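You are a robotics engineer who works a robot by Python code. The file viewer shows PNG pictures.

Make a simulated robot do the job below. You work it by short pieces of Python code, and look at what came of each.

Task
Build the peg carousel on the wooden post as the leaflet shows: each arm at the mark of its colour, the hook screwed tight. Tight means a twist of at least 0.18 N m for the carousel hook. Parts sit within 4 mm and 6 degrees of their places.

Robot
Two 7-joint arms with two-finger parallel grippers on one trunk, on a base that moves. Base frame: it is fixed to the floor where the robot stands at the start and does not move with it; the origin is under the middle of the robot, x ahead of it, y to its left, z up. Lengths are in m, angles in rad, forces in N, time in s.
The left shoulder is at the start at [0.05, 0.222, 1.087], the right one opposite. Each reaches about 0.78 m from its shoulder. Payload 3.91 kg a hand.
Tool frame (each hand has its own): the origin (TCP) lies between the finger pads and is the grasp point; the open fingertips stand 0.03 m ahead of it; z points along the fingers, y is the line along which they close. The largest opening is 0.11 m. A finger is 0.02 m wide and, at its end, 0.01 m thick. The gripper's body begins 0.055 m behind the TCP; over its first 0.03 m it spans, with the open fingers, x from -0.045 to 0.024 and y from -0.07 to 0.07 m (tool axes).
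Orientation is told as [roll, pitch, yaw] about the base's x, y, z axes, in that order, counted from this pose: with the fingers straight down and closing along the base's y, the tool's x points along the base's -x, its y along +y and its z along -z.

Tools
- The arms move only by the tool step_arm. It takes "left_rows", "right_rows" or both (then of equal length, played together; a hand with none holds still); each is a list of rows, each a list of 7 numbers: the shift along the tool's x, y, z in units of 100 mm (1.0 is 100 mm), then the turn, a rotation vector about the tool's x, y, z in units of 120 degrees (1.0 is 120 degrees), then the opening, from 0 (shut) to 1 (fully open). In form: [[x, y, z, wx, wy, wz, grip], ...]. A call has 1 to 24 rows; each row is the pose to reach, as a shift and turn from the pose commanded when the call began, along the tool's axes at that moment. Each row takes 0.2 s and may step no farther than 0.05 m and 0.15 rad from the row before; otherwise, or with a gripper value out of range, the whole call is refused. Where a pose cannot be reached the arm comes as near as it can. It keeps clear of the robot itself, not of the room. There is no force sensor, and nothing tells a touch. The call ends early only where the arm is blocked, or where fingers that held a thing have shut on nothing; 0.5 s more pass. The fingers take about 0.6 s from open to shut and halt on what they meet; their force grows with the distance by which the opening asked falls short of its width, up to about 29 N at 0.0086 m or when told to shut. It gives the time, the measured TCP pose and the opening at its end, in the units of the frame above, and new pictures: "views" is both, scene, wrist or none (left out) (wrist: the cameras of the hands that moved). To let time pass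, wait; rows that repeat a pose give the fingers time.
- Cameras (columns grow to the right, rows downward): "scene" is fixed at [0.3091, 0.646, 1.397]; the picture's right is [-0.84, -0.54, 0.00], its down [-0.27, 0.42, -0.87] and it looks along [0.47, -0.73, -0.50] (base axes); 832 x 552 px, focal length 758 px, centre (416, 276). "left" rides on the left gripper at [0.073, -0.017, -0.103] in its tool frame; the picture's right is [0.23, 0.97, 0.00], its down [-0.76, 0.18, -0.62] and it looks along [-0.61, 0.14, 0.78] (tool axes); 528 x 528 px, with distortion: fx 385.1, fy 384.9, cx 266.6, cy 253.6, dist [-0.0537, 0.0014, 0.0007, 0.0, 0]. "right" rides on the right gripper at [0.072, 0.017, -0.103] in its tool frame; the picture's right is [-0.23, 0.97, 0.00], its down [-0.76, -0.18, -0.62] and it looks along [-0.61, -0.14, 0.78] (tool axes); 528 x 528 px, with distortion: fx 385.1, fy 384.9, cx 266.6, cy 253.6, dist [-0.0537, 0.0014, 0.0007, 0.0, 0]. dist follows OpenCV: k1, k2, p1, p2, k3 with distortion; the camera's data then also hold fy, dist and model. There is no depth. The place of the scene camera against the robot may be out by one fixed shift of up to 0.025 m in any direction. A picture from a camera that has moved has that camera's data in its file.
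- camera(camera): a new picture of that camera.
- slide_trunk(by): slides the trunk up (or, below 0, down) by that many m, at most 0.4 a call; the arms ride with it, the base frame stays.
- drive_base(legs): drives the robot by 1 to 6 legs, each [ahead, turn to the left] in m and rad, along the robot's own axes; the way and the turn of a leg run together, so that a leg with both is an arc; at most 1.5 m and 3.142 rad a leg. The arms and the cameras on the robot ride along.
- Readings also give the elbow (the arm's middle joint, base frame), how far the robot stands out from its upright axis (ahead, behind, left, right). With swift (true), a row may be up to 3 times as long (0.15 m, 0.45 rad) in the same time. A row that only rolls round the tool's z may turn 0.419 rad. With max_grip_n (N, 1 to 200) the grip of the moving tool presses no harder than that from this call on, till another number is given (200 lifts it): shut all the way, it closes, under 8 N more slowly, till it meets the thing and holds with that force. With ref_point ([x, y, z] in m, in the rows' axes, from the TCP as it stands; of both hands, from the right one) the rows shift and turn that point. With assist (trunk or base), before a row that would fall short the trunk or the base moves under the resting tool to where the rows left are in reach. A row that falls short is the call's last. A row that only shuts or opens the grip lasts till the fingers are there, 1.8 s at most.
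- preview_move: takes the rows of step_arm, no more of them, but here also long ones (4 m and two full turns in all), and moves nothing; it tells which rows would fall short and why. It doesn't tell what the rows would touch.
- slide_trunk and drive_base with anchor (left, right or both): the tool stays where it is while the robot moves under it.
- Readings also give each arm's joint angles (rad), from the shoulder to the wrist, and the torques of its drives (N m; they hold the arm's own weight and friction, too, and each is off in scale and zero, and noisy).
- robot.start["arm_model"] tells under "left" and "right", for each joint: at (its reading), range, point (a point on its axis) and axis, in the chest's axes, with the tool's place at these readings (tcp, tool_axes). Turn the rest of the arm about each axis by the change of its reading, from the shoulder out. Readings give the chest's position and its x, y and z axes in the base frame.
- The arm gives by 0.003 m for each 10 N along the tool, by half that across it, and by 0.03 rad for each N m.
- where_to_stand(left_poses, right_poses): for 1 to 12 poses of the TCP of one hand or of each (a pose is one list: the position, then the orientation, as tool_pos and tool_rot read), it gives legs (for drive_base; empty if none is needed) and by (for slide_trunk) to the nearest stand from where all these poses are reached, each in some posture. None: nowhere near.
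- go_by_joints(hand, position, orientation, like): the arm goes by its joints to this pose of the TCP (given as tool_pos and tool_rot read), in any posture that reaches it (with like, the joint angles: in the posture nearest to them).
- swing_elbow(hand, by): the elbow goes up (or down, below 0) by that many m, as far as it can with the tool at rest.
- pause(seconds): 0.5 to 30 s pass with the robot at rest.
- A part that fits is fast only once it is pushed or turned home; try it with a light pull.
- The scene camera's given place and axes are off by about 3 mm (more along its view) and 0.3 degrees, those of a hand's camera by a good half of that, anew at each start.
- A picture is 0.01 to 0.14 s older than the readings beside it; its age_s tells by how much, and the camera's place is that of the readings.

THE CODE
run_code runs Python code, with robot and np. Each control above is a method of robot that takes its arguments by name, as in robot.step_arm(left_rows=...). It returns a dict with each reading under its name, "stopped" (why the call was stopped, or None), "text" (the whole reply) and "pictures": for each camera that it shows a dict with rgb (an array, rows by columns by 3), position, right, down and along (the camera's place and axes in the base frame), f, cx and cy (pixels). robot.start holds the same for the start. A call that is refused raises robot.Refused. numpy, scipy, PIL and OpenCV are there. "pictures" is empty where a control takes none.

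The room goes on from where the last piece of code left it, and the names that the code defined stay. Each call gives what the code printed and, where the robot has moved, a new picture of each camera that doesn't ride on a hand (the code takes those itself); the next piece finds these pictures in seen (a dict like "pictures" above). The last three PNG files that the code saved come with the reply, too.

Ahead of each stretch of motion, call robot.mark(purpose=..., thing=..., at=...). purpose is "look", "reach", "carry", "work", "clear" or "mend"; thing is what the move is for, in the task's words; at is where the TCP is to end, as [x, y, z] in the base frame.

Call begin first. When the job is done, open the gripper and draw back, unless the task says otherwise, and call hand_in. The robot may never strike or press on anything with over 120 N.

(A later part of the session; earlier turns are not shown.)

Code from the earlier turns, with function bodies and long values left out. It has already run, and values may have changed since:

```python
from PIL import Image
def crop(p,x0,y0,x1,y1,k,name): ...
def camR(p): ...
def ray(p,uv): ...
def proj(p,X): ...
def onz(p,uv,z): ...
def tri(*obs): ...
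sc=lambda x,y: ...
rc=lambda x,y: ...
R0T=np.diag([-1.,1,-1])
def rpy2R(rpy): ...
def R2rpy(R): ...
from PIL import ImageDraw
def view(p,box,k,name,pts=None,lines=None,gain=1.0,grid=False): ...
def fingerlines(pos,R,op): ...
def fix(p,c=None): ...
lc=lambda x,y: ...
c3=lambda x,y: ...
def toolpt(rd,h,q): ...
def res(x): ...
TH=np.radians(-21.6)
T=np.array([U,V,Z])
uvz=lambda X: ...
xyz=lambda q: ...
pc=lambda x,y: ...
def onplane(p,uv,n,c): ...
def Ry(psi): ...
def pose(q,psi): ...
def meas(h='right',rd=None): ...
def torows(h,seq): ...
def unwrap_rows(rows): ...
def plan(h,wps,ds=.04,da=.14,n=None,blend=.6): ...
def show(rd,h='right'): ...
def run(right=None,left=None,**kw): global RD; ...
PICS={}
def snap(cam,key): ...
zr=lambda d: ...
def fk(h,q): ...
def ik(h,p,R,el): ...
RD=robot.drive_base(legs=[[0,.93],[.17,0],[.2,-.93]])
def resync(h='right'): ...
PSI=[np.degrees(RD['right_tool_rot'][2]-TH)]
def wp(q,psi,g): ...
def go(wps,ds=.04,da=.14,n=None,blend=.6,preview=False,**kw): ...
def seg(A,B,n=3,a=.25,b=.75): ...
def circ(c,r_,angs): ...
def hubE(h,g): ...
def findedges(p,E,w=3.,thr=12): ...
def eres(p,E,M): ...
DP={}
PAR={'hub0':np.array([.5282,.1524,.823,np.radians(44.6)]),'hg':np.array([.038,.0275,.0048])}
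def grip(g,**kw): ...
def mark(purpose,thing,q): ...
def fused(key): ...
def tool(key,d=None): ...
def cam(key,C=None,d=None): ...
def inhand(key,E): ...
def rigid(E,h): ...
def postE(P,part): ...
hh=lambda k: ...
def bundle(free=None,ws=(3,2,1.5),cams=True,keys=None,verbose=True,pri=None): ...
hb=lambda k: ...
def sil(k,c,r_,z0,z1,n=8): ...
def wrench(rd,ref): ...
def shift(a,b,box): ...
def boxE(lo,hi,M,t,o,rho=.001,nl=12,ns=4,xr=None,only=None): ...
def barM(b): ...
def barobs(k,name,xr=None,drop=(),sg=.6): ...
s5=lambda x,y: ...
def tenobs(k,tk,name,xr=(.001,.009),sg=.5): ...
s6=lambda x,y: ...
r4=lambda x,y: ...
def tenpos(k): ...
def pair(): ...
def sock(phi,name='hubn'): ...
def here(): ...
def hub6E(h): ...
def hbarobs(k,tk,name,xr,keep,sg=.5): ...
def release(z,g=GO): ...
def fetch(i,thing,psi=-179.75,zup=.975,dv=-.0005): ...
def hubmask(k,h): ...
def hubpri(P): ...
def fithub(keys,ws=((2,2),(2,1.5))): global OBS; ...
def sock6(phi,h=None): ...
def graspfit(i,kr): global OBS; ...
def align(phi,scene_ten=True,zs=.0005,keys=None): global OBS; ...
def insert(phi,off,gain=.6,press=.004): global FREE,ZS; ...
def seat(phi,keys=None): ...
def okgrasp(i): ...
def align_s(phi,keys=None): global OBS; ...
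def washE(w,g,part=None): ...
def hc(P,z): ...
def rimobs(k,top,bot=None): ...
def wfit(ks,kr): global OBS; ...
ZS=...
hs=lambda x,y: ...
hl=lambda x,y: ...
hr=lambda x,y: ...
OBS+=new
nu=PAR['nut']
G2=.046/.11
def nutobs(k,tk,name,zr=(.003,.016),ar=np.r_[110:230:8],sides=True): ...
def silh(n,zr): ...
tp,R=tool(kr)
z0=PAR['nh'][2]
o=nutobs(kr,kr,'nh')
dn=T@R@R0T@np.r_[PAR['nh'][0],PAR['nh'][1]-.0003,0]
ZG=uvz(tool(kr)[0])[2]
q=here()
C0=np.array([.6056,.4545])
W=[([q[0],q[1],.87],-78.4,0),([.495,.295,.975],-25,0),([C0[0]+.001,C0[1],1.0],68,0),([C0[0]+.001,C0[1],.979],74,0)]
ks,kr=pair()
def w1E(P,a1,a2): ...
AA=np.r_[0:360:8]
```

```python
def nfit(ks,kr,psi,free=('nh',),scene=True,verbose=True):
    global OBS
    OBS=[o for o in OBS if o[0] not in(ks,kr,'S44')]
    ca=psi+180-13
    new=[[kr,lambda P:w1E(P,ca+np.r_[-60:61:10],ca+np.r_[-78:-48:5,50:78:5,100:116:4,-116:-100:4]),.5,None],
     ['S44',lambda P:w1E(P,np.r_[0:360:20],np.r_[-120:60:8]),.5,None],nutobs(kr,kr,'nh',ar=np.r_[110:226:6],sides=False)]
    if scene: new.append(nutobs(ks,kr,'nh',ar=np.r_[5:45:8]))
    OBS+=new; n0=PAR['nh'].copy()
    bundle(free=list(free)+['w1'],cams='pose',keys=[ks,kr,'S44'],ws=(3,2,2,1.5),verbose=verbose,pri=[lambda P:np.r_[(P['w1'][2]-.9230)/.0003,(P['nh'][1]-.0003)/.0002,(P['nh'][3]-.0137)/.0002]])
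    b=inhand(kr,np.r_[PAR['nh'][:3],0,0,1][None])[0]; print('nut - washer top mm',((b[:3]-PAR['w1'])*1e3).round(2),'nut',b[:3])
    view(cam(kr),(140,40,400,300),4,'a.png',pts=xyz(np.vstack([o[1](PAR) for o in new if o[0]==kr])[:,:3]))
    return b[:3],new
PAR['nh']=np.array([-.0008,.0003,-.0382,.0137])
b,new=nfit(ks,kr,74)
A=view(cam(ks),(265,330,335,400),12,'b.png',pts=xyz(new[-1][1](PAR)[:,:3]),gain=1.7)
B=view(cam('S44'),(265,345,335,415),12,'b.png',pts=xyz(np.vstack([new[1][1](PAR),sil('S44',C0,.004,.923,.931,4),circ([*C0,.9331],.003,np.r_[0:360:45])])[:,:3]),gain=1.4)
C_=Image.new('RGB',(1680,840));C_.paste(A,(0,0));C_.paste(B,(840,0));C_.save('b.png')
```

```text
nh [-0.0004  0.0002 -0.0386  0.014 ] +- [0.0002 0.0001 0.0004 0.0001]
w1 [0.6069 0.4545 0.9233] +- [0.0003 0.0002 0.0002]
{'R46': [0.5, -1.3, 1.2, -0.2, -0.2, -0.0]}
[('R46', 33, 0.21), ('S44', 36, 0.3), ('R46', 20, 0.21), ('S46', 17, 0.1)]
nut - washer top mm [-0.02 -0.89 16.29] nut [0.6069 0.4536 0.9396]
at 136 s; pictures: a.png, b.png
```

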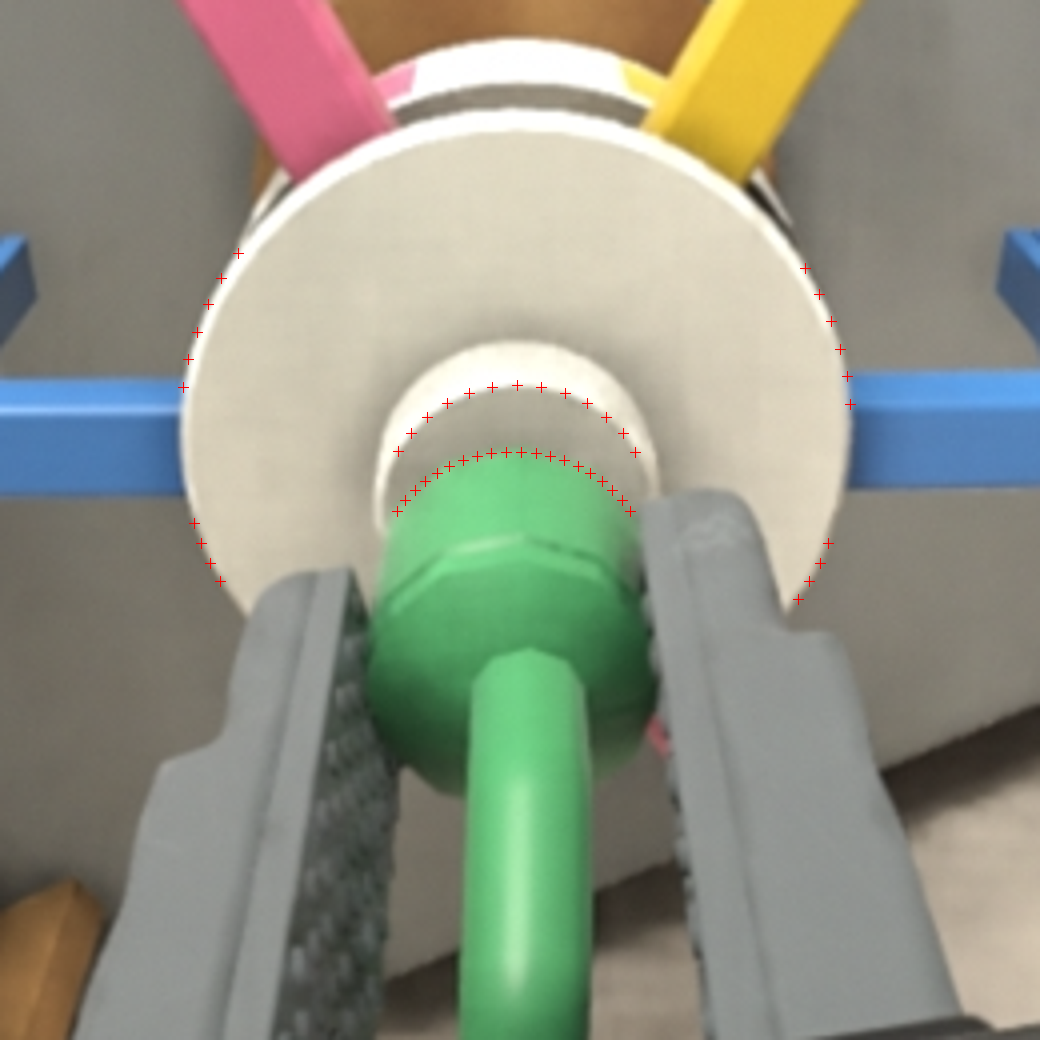

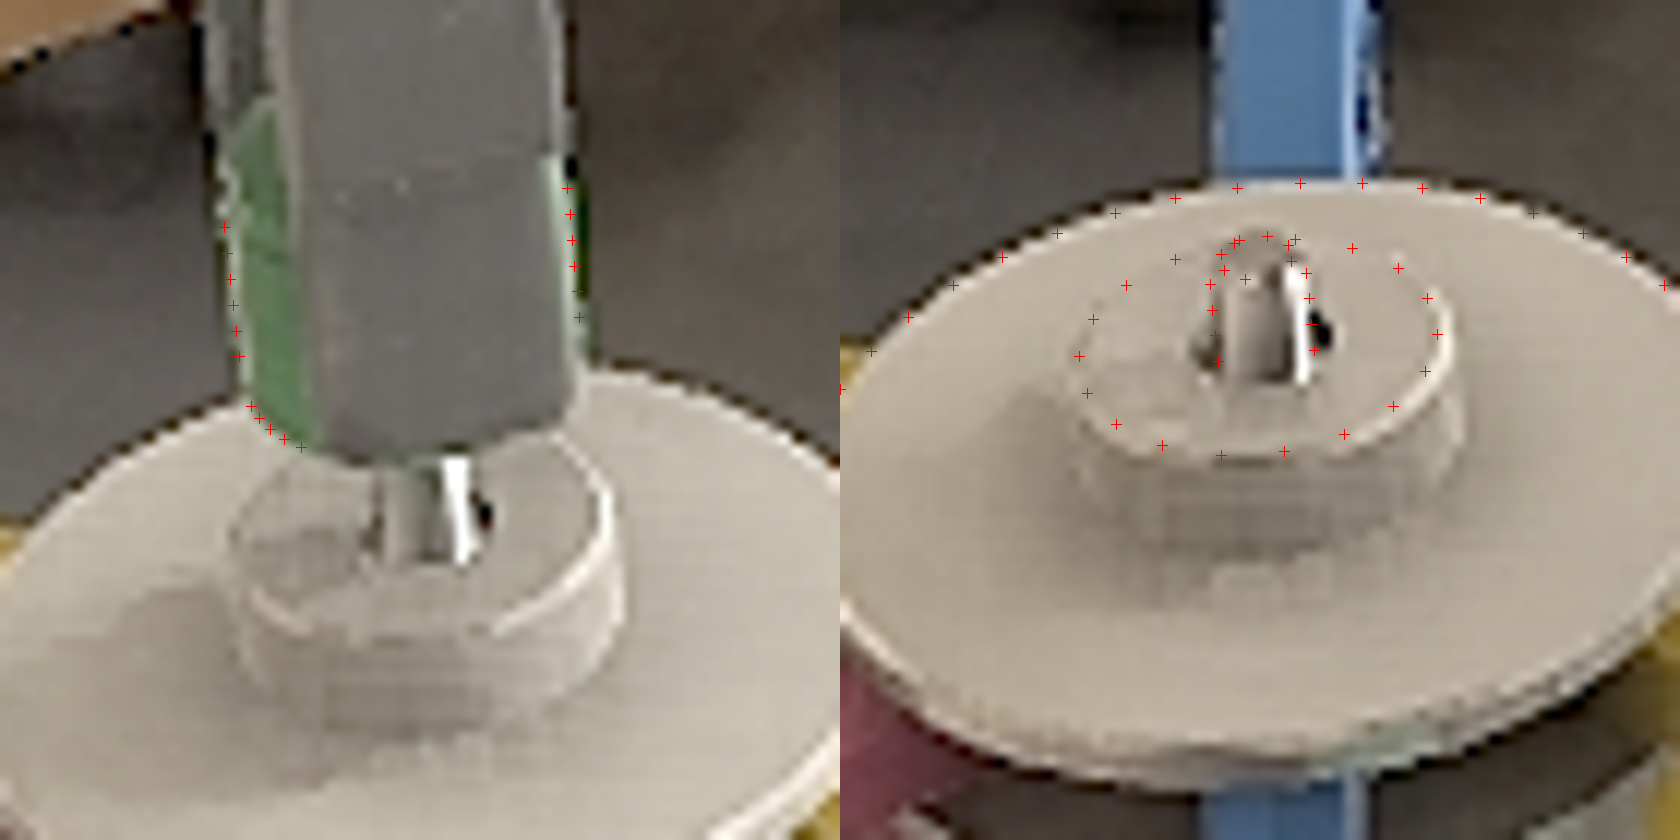

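```python
FREE=RD; q=here()+[-.0004,.0007,0]
go([(q-[0,0,.004],74,0),(q-[0,0,.0108],74,0)],ds=.003); print(wrench(RD,FREE))
ks,kr=pair(); b,new=nfit(ks,kr,74,free=(),verbose=False); print(shift('R46',kr,(245,168,295,230)))
view(cam(ks),(160,280,440,550),4,'b.png',gain=1.7)
```

```text
t 137.1 stop None uvz [0.6062 0.4553 0.9677] psi 73.85 zaxis [-0.0038  0.0011] open 0.0262 | err mm [-0.   0.1 -0.5] mrad [ 1.1  3.8 -2.6]
   q [1.67, 0.304, -1.803, 1.527, -1.461, 1.372, -2.838] tau [13.94, -2.74, 4.9, -0.88, -0.01, 0.12, 0.04] elbow [0.5934 0.1725 1.2124] chest z 1.1896
(array([-1.4, -2.7,  1.3]), array([ 0.59, -0.39,  0.  ]))
nut - washer top mm [-0.78 -0.35  6.25] nut [0.6062 0.4541 0.9296]
(array([-0.03, -0.01], dtype=float32), 0.999)
at 137 s; pictures: scene, a.png, b.png
```

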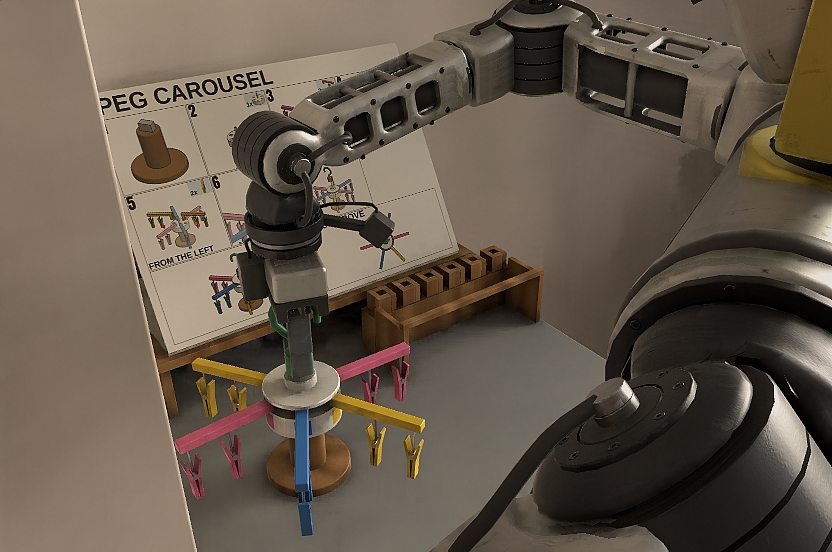

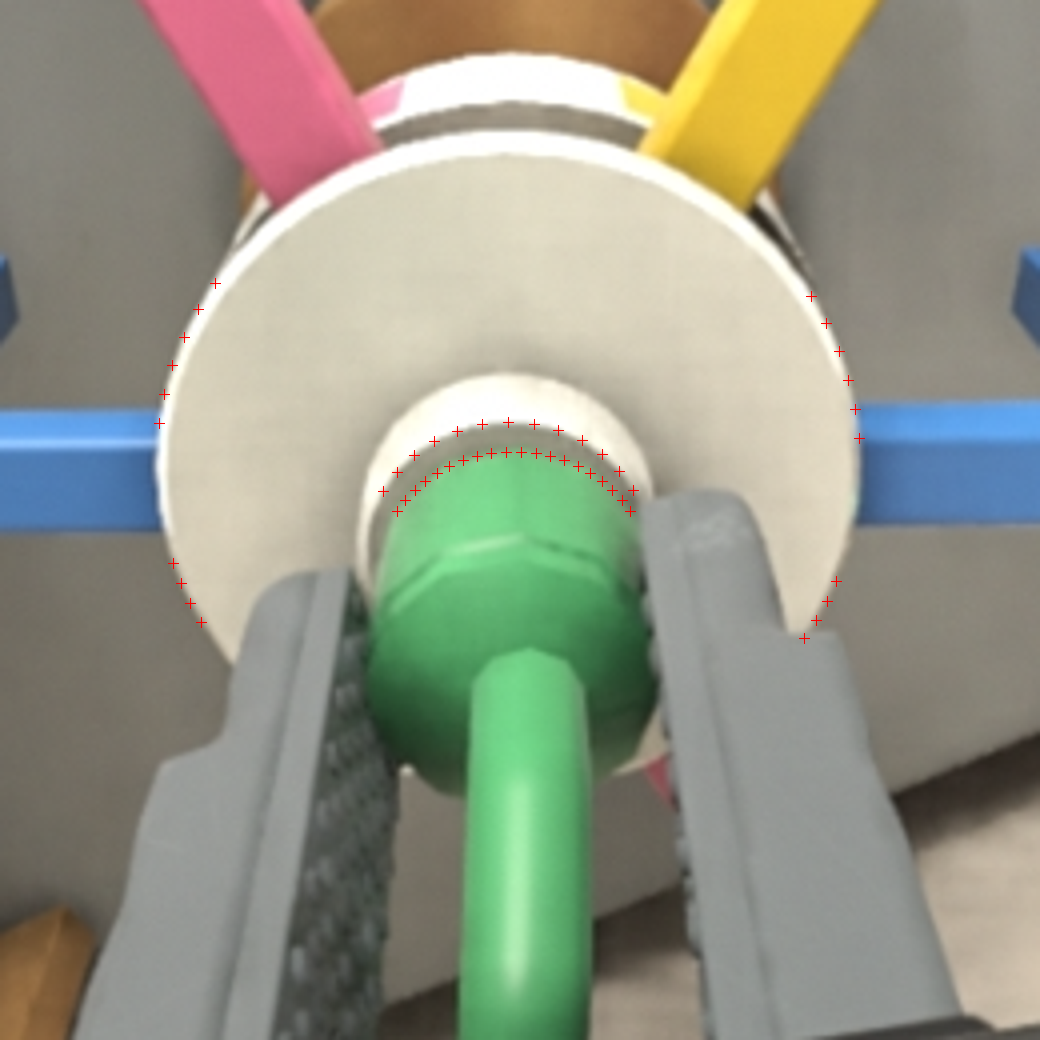

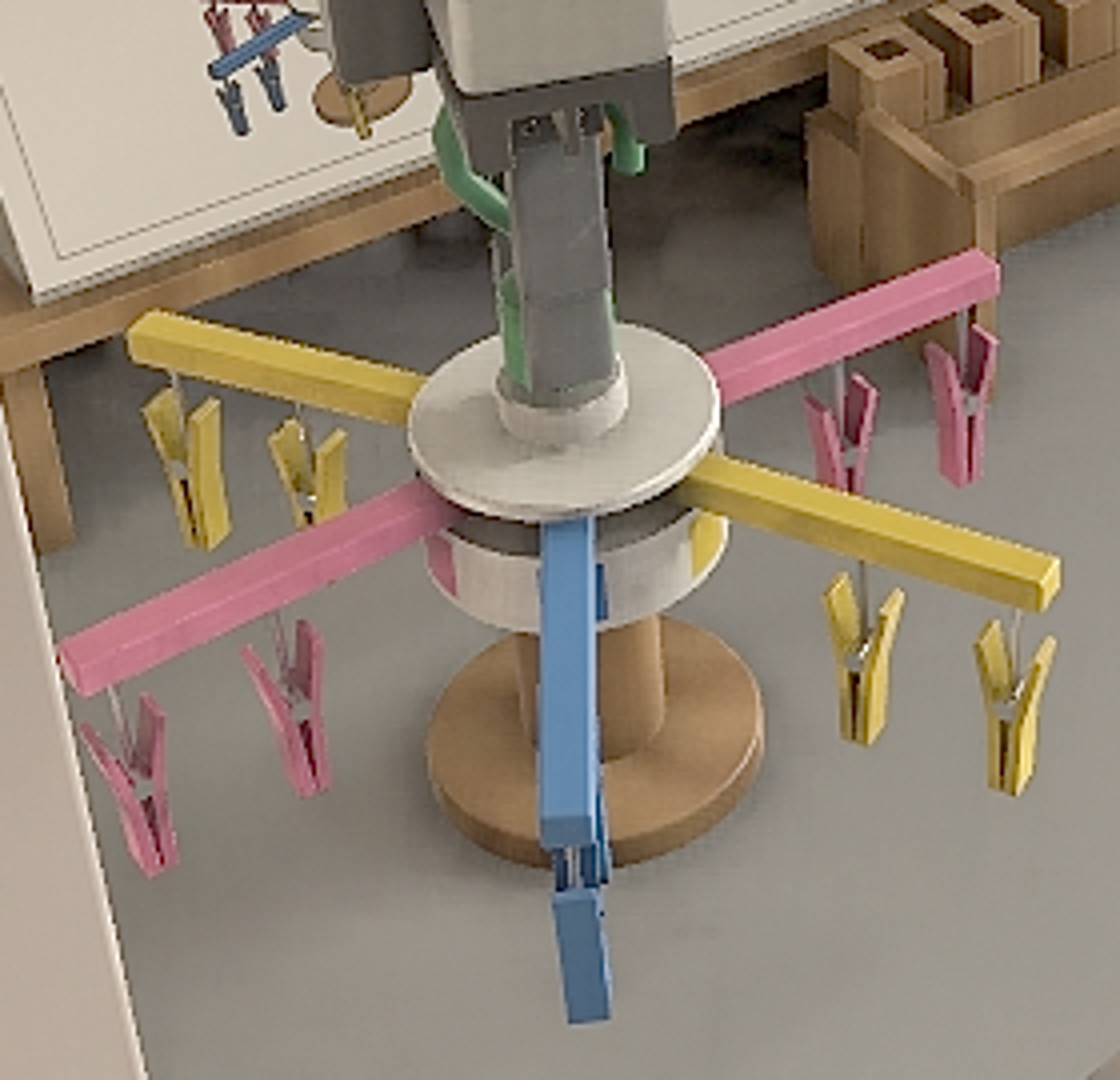

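```python
mark('work','carousel hook',[.6062,.4547,.962])
def gap():
    global ks,kr
    ks,kr=pair(); b,new=nfit(ks,kr,PSI[0],free=(),scene=False,verbose=False); print('   slip',shift('R46',kr,(245,168,295,230)),'F',wrench(RD,FREE),'z fused %.4f'%fused(kr)[0][2]); return b
q=here(); go([(q-[0,.0002,.0022],74,0)],ds=.003); gap()
def turn(dpsi,dz,g=0,step=17.,**kw):
    q=here(); n=max(1,int(np.ceil(abs(dpsi)/step))); seq=[]
    for i in range(1,n+1):
        seq.append((xyz(q+[0,0,dz*i/n]),Ry(PSI[0]+dpsi*i/n),g))
    rd=run(right=seq,**kw); PSI[0]+=dpsi; return rd
turn(-100,-.0008,step=8.4); gap()
view(cam(ks),(160,280,440,550),4,'b.png',gain=1.7)
```

```text
t 137.8 stop None uvz [0.6059 0.4555 0.9676] psi 73.85 zaxis [-0.0019  0.0006] open 0.0262 | err mm [-0.3  0.5  1.6] mrad [ 0.6  1.9 -2.6]
   q [1.67, 0.302, -1.805, 1.525, -1.463, 1.374, -2.836] tau [12.55, -2.4, 4.42, -0.59, -0.04, -0.01, -0.04] elbow [0.5934 0.1725 1.2124] chest z 1.1896
nut - washer top mm [-0.81 -0.35  6.21] nut [0.6061 0.4541 0.9296]
   slip (array([-0.05, -0.01], dtype=float32), 0.998) F (array([-1.3, -2.1,  3.9]), array([ 0.34, -0.36, -0.08])) z fused 0.9678
t 140.6 stop None uvz [0.606  0.4552 0.9672] psi -25.90 zaxis [-0.0013 -0.0005] open 0.0262 | err mm [-0.2  0.2  2. ] mrad [-0.5  1.3  1.8]
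   q [1.733, 0.286, -1.885, 1.527, -1.398, 1.316, -1.101] tau [12.43, -2.49, 3.98, -0.71, -0.15, -0.26, 0.02] elbow [0.5878 0.18   1.2266] chest z 1.187
nut - washer top mm [-0.94  0.22  5.87] nut [0.606  0.4546 0.9293]
   slip (array([-0.22, -1.6 ], dtype=float32), 0.838) F (array([-1.9, -3. ,  5.7]), array([ 0.27, -0.35, -0.02])) z fused 0.9677
at 141 s; pictures: scene, a.png, b.png
```

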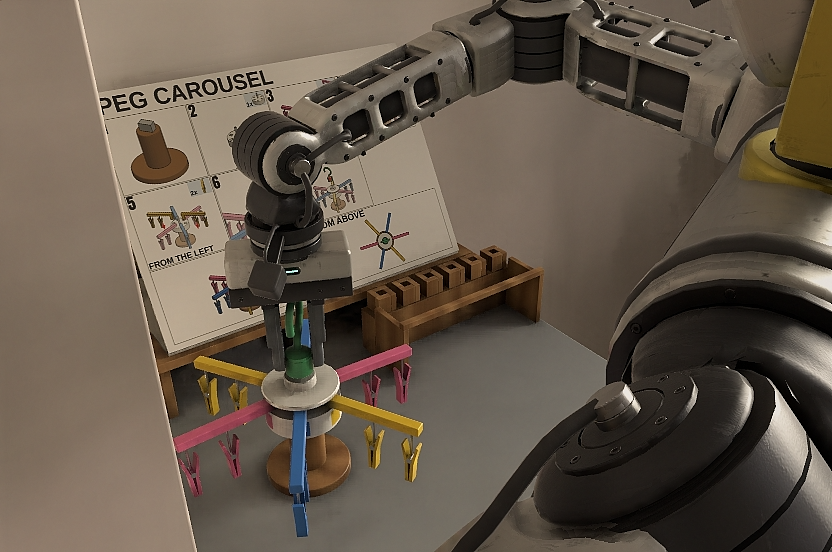

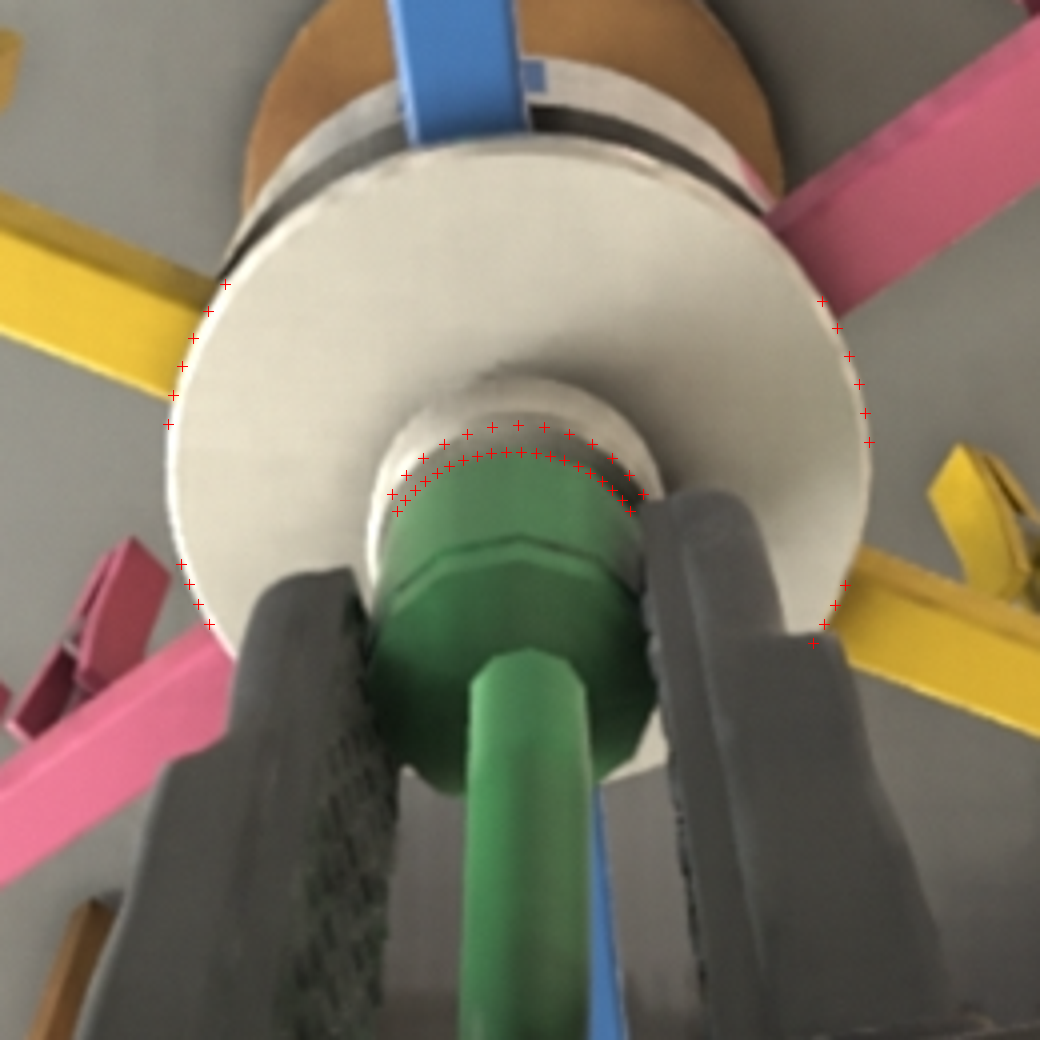

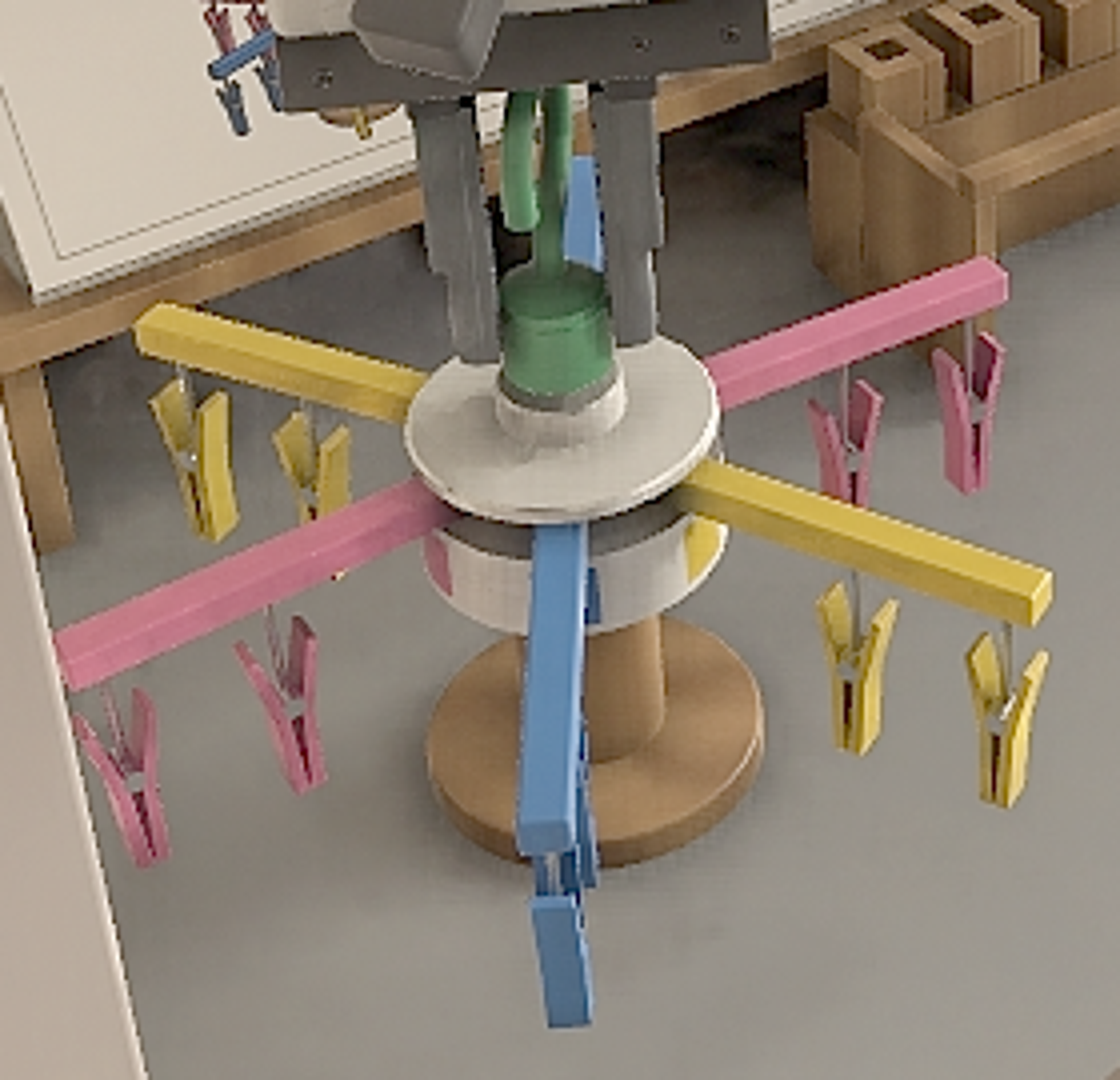

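```python
def gap():
    global ks,kr,OBS
    ks,kr=pair(); ca=PSI[0]+180-13; PAR['w2']=PAR['w1'].copy()
    o=[kr,lambda P:circ(P['w2']-[0,0,P['wg2'][2]],P['wg2'][1],ca+np.r_[-116:-48:3,50:116:3]),.5,None]; OBS.append(o)
    bundle(free=['w2'],cams=False,keys=[kr],ws=(4,2,1.5),verbose=False)
    b=inhand(kr,np.r_[PAR['nh'][:3],0,0,1][None])[0][:3]
    print('   gap by hand camera',((b-PAR['w2'])*1e3).round(2),'F',wrench(RD,FREE),'z fused %.4f'%fused(kr)[0][2],'tau7',RD['right_joint torques'][6])
    return b[2]-PAR['w2'][2]
turn(-115,-.0007,step=14.5); g_=gap()
if abs(RD['right_joint torques'][6])<.2:
    turn(-115,-.0007,step=14.5); g_=gap()
view(cam(kr),(140,40,400,300),4,'a.png')
view(cam(ks),(160,280,440,550),4,'b.png',gain=1.7)
```

```text
t 142.5 stop None uvz [0.6049 0.4545 0.9665] psi -140.83 zaxis [-0.0042  0.0004] open 0.0262 | err mm [-1.3 -0.5  2. ] mrad [0.4 4.2 2.9]
   q [1.812, 0.253, -2.0, 1.524, -1.299, 1.227, 0.88] tau [11.76, -2.53, 3.19, -1.55, -0.44, -0.56, 0.06] elbow [0.5857 0.1831 1.2533] chest z 1.1882
   gap by hand camera [-0.44  0.23  5.72] F (array([-5. , -5.2,  9.1]), array([ 0.4 , -0.58,  0.03])) z fused 0.9669 tau7 0.06
t 144.6 stop None uvz [0.6046 0.4558 0.9677] psi 103.93 zaxis [-0.0007  0.0029] open 0.0262 | err mm [-1.6  0.8  3.9] mrad [ 2.9  0.7 -1.2]
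   q [1.943, 0.18, -2.189, 1.525, -1.126, 1.08, 2.836] tau [11.64, -1.36, 2.21, -1.86, -0.38, 0.07, 0.06] elbow [0.5723 0.1965 1.2815] chest z 1.1883
   gap by hand camera [-0.56 -0.26  5.53] F (array([-7.4, -2.1,  8.6]), array([ 0.44, -1.03,  0.03])) z fused 0.9677 tau7 0.06
at 145 s; pictures: scene, a.png, b.png
```

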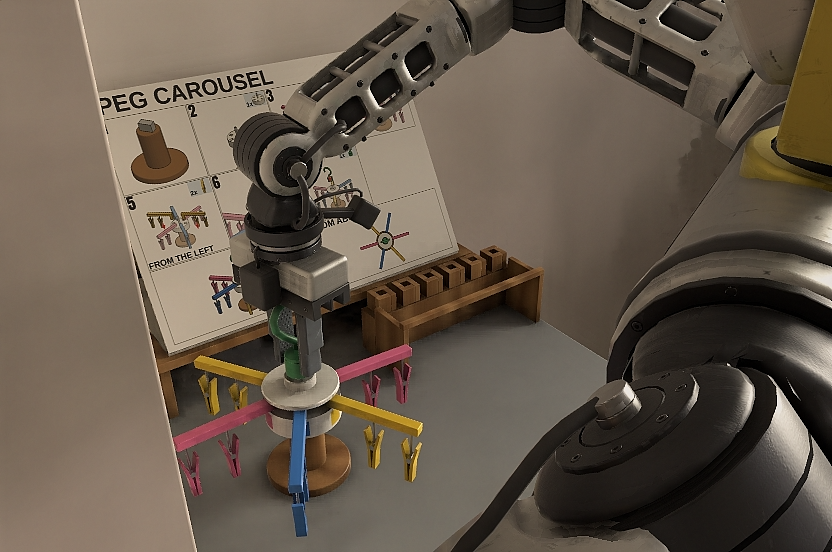

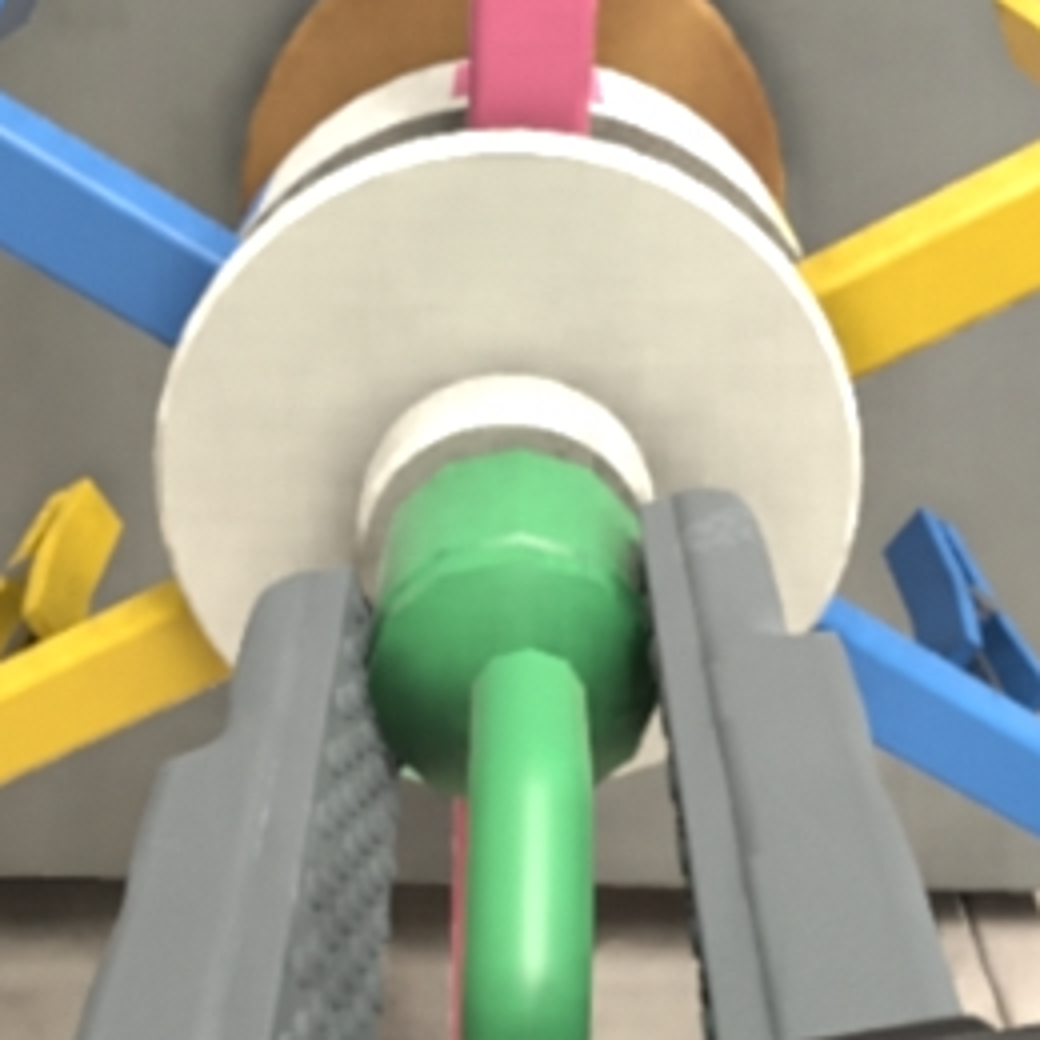

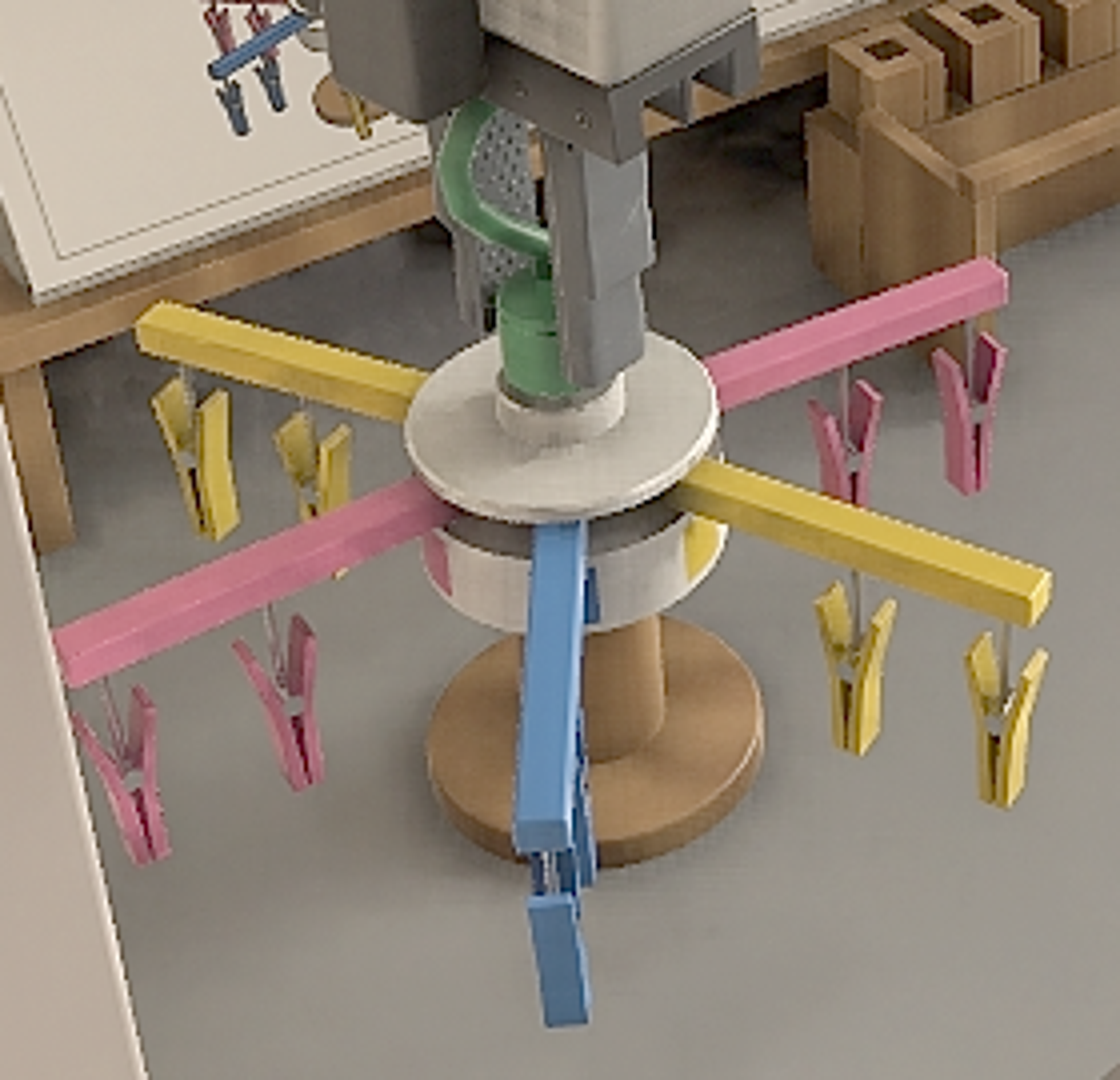

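```python
def gapk(kr):
    global OBS
    psi=np.degrees(PICS[kr]['rd']['right_tool_rot'][2]-TH); ca=psi+180-13; PAR['w2']=PAR['w1'].copy(); DP.pop(kr,None); cam(kr)
    OBS=[o for o in OBS if o[0]!=kr]
    A=ca+np.r_[-118:-62:2,62:118:2]; d=np.abs((A-28+30)%60-30); A=A[d>17]
    OBS.append([kr,lambda P:circ(P['w2']-[0,0,P['wg2'][2]],P['wg2'][1],A),.5,None])
    bundle(free=['w2'],cams=False,keys=[kr],ws=(4,2,1.5),verbose=False)
    b=inhand(kr,np.r_[PAR['nh'][:3],0,0,1][None])[0][:3]; rd=PICS[kr]['rd']
    zf=(np.array(rd['chest axes']).T@fk('right',rd['right_joint angles'])[0])[2]+rd['chest position'][2]
    print(kr,'psi %.0f'%psi,((b-PAR['w2'])*1e3).round(2),'z fused %.4f'%fused(kr)[0][2],'z fk %.4f'%zf,len(A))
for n in range(46,52): gapk('R%d'%n)
C_=Image.new('RGB',(2000,700))
for i,n in enumerate((48,49,50,51)):
    C_.paste(view(cam('S%d'%n),(275,335,325,405),10,'a.png',gain=1.7,pts=xyz(circ([.6061,.4543,.9296],.0138,np.r_[90:220:16])[:,:3])),(500*i,0))
C_.save('a.png')
C_=Image.new('RGB',(2000,600))
for i,n in enumerate((48,49,50,51)):
    im=view(cam('R%d'%n),(220,120,320,240),5,'b.png'); d=ImageDraw.Draw(im)
    for y in(65,130): d.line([0,y,500,y],fill=(255,0,0))
    C_.paste(im,(500*i,0))
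C_.save('b.png')
```

```text
R46 psi 74 [-0.08 -0.97 17.04] z fused 0.9769 z fk 0.9786 22
R47 psi 74 [-0.78 -0.37  7.02] z fused 0.9679 z fk 0.9695 22
R48 psi 74 [-0.81 -0.31  6.88] z fused 0.9678 z fk 0.9691 22
R49 psi -26 [-0.95  0.2   5.83] z fused 0.9677 z fk 0.9682 26
R50 psi -141 [-0.68  0.18  5.91] z fused 0.9669 z fk 0.9680 26
R51 psi 104 [-0.52 -0.41  5.54] z fused 0.9677 z fk 0.9677 26
at 145 s; pictures: a.png, b.png
```

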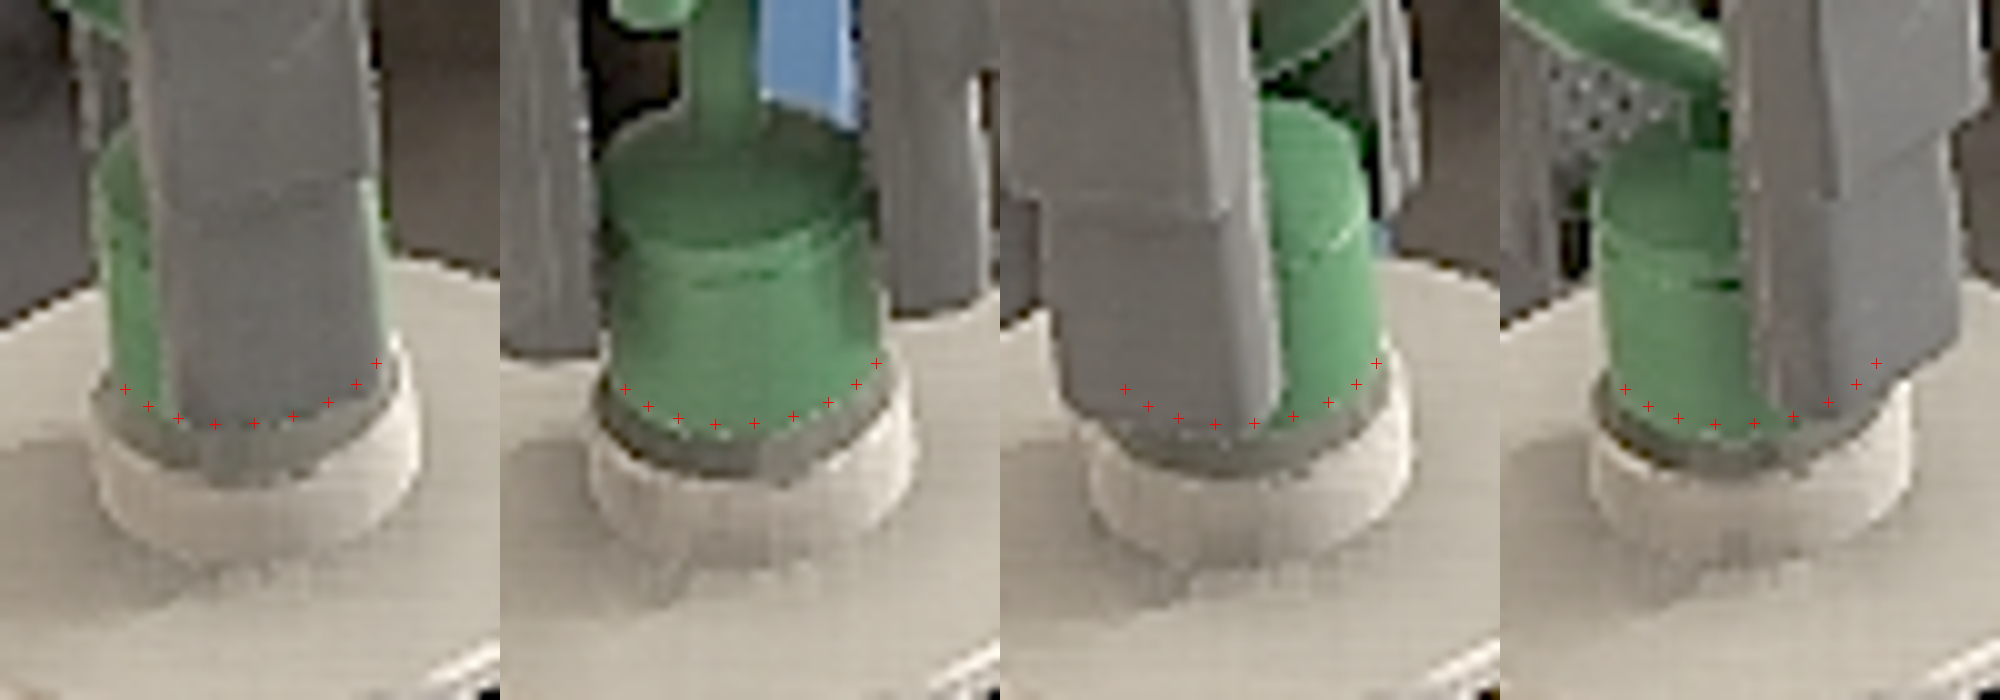

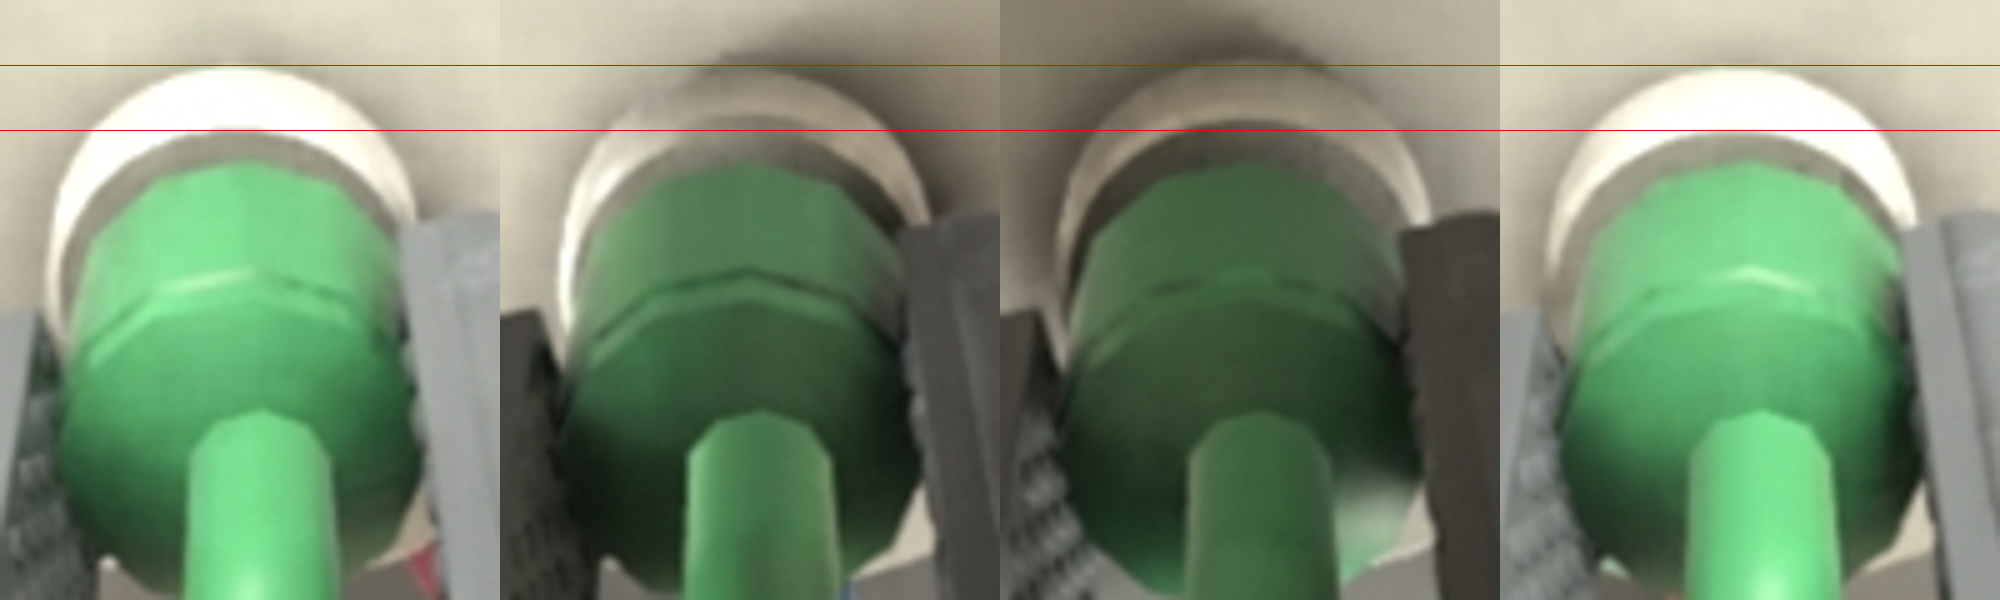

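```python
for n in(49,50,51):
    a=PICS['S%d'%n]['rgb'].astype(float); g=(a[:,:,1]-a[:,:,0])/(a[:,:,1]+a[:,:,0])
    print(n,[round(float(372+np.clip(g[372:384,x]/g[370:373,x].mean(),0,1).sum()),2) for x in(291,293,295,297,299,303,305)])
q=here(); seq=[(xyz(q),Ry(PSI[0]-5*i),0) for i in range(1,15)]
print(robot.preview_move(right_rows=unwrap_rows(torows('right',seq)))['text'])
```

```text
code59:3: RuntimeWarning: invalid value encountered in divide
  a=PICS['S%d'%n]['rgb'].astype(float); g=(a[:,:,1]-a[:,:,0])/(a[:,:,1]+a[:,:,0])
49 [377.68, 377.77, 378.45, 378.25, 378.04, 377.72, 376.88]
50 [383.45, 383.42, 382.92, 381.54, 380.7, 377.8, 376.95]
51 [377.87, 378.48, 378.41, 378.77, 379.03, 378.14, 379.49]
right hand would fall short: row 6, 7, 8, 9, 10, 11, 12, 13, 14 (row 6: joint 3, 7 at its end (1 is at the shoulder); short by 0.001 m and 0.07 rad; another posture of the arm reaches the last pose; with assist the robot looks for a place from which the rows are in reach)
at 145 s; pictures: scene
```

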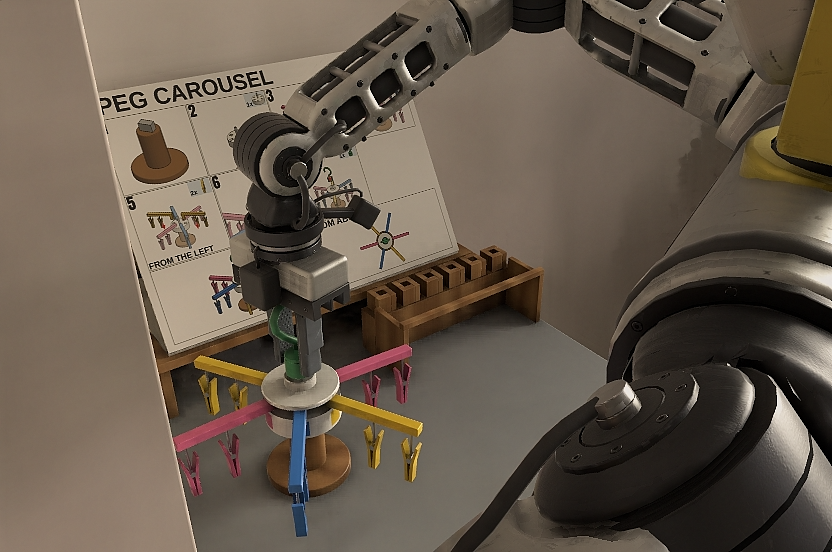

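```python
q=here(); print(q)
go([([q[0]+.0003,q[1]-.0003,.9708],PSI[0],0)],ds=.005); ks,kr=pair(); gapk(kr); print(wrench(RD,FREE))
print('washer',shift('S51',ks,(262,385,340,412)),'hub',shift('S51',ks,(266,412,340,438)),'hand',shift('S51',ks,(250,260,345,330)))
view(cam(ks),(240,300,370,450),7,'b.png',gain=1.7)
```

```text
[0.6062 0.455  0.9638]
t 145.7 stop None uvz [0.6053 0.4541 0.9709] psi 103.88 zaxis [-0.0029  0.0034] open 0.0262 | err mm [-1.2 -0.6  0.1] mrad [ 3.4  2.9 -2.1]
   q [1.948, 0.185, -2.185, 1.531, -1.121, 1.084, 2.836] tau [15.72, -0.69, 4.74, -2.33, -0.36, 0.25, 0.05] elbow [0.569  0.1959 1.2844] chest z 1.1883
R52 psi 104 [-0.45 -0.57  5.59] z fused 0.9705 z fk 0.9699 26
(array([-5.5, -0.6, -2. ]), array([ 0.34, -0.74,  0.02]))
washer (array([ 0.22, -2.09], dtype=float32), 0.964) hub (array([ 0.26, -1.94], dtype=float32), 0.955) hand (array([ 0.16, -2.44], dtype=float32), 0.937)
at 146 s; pictures: scene, b.png
```

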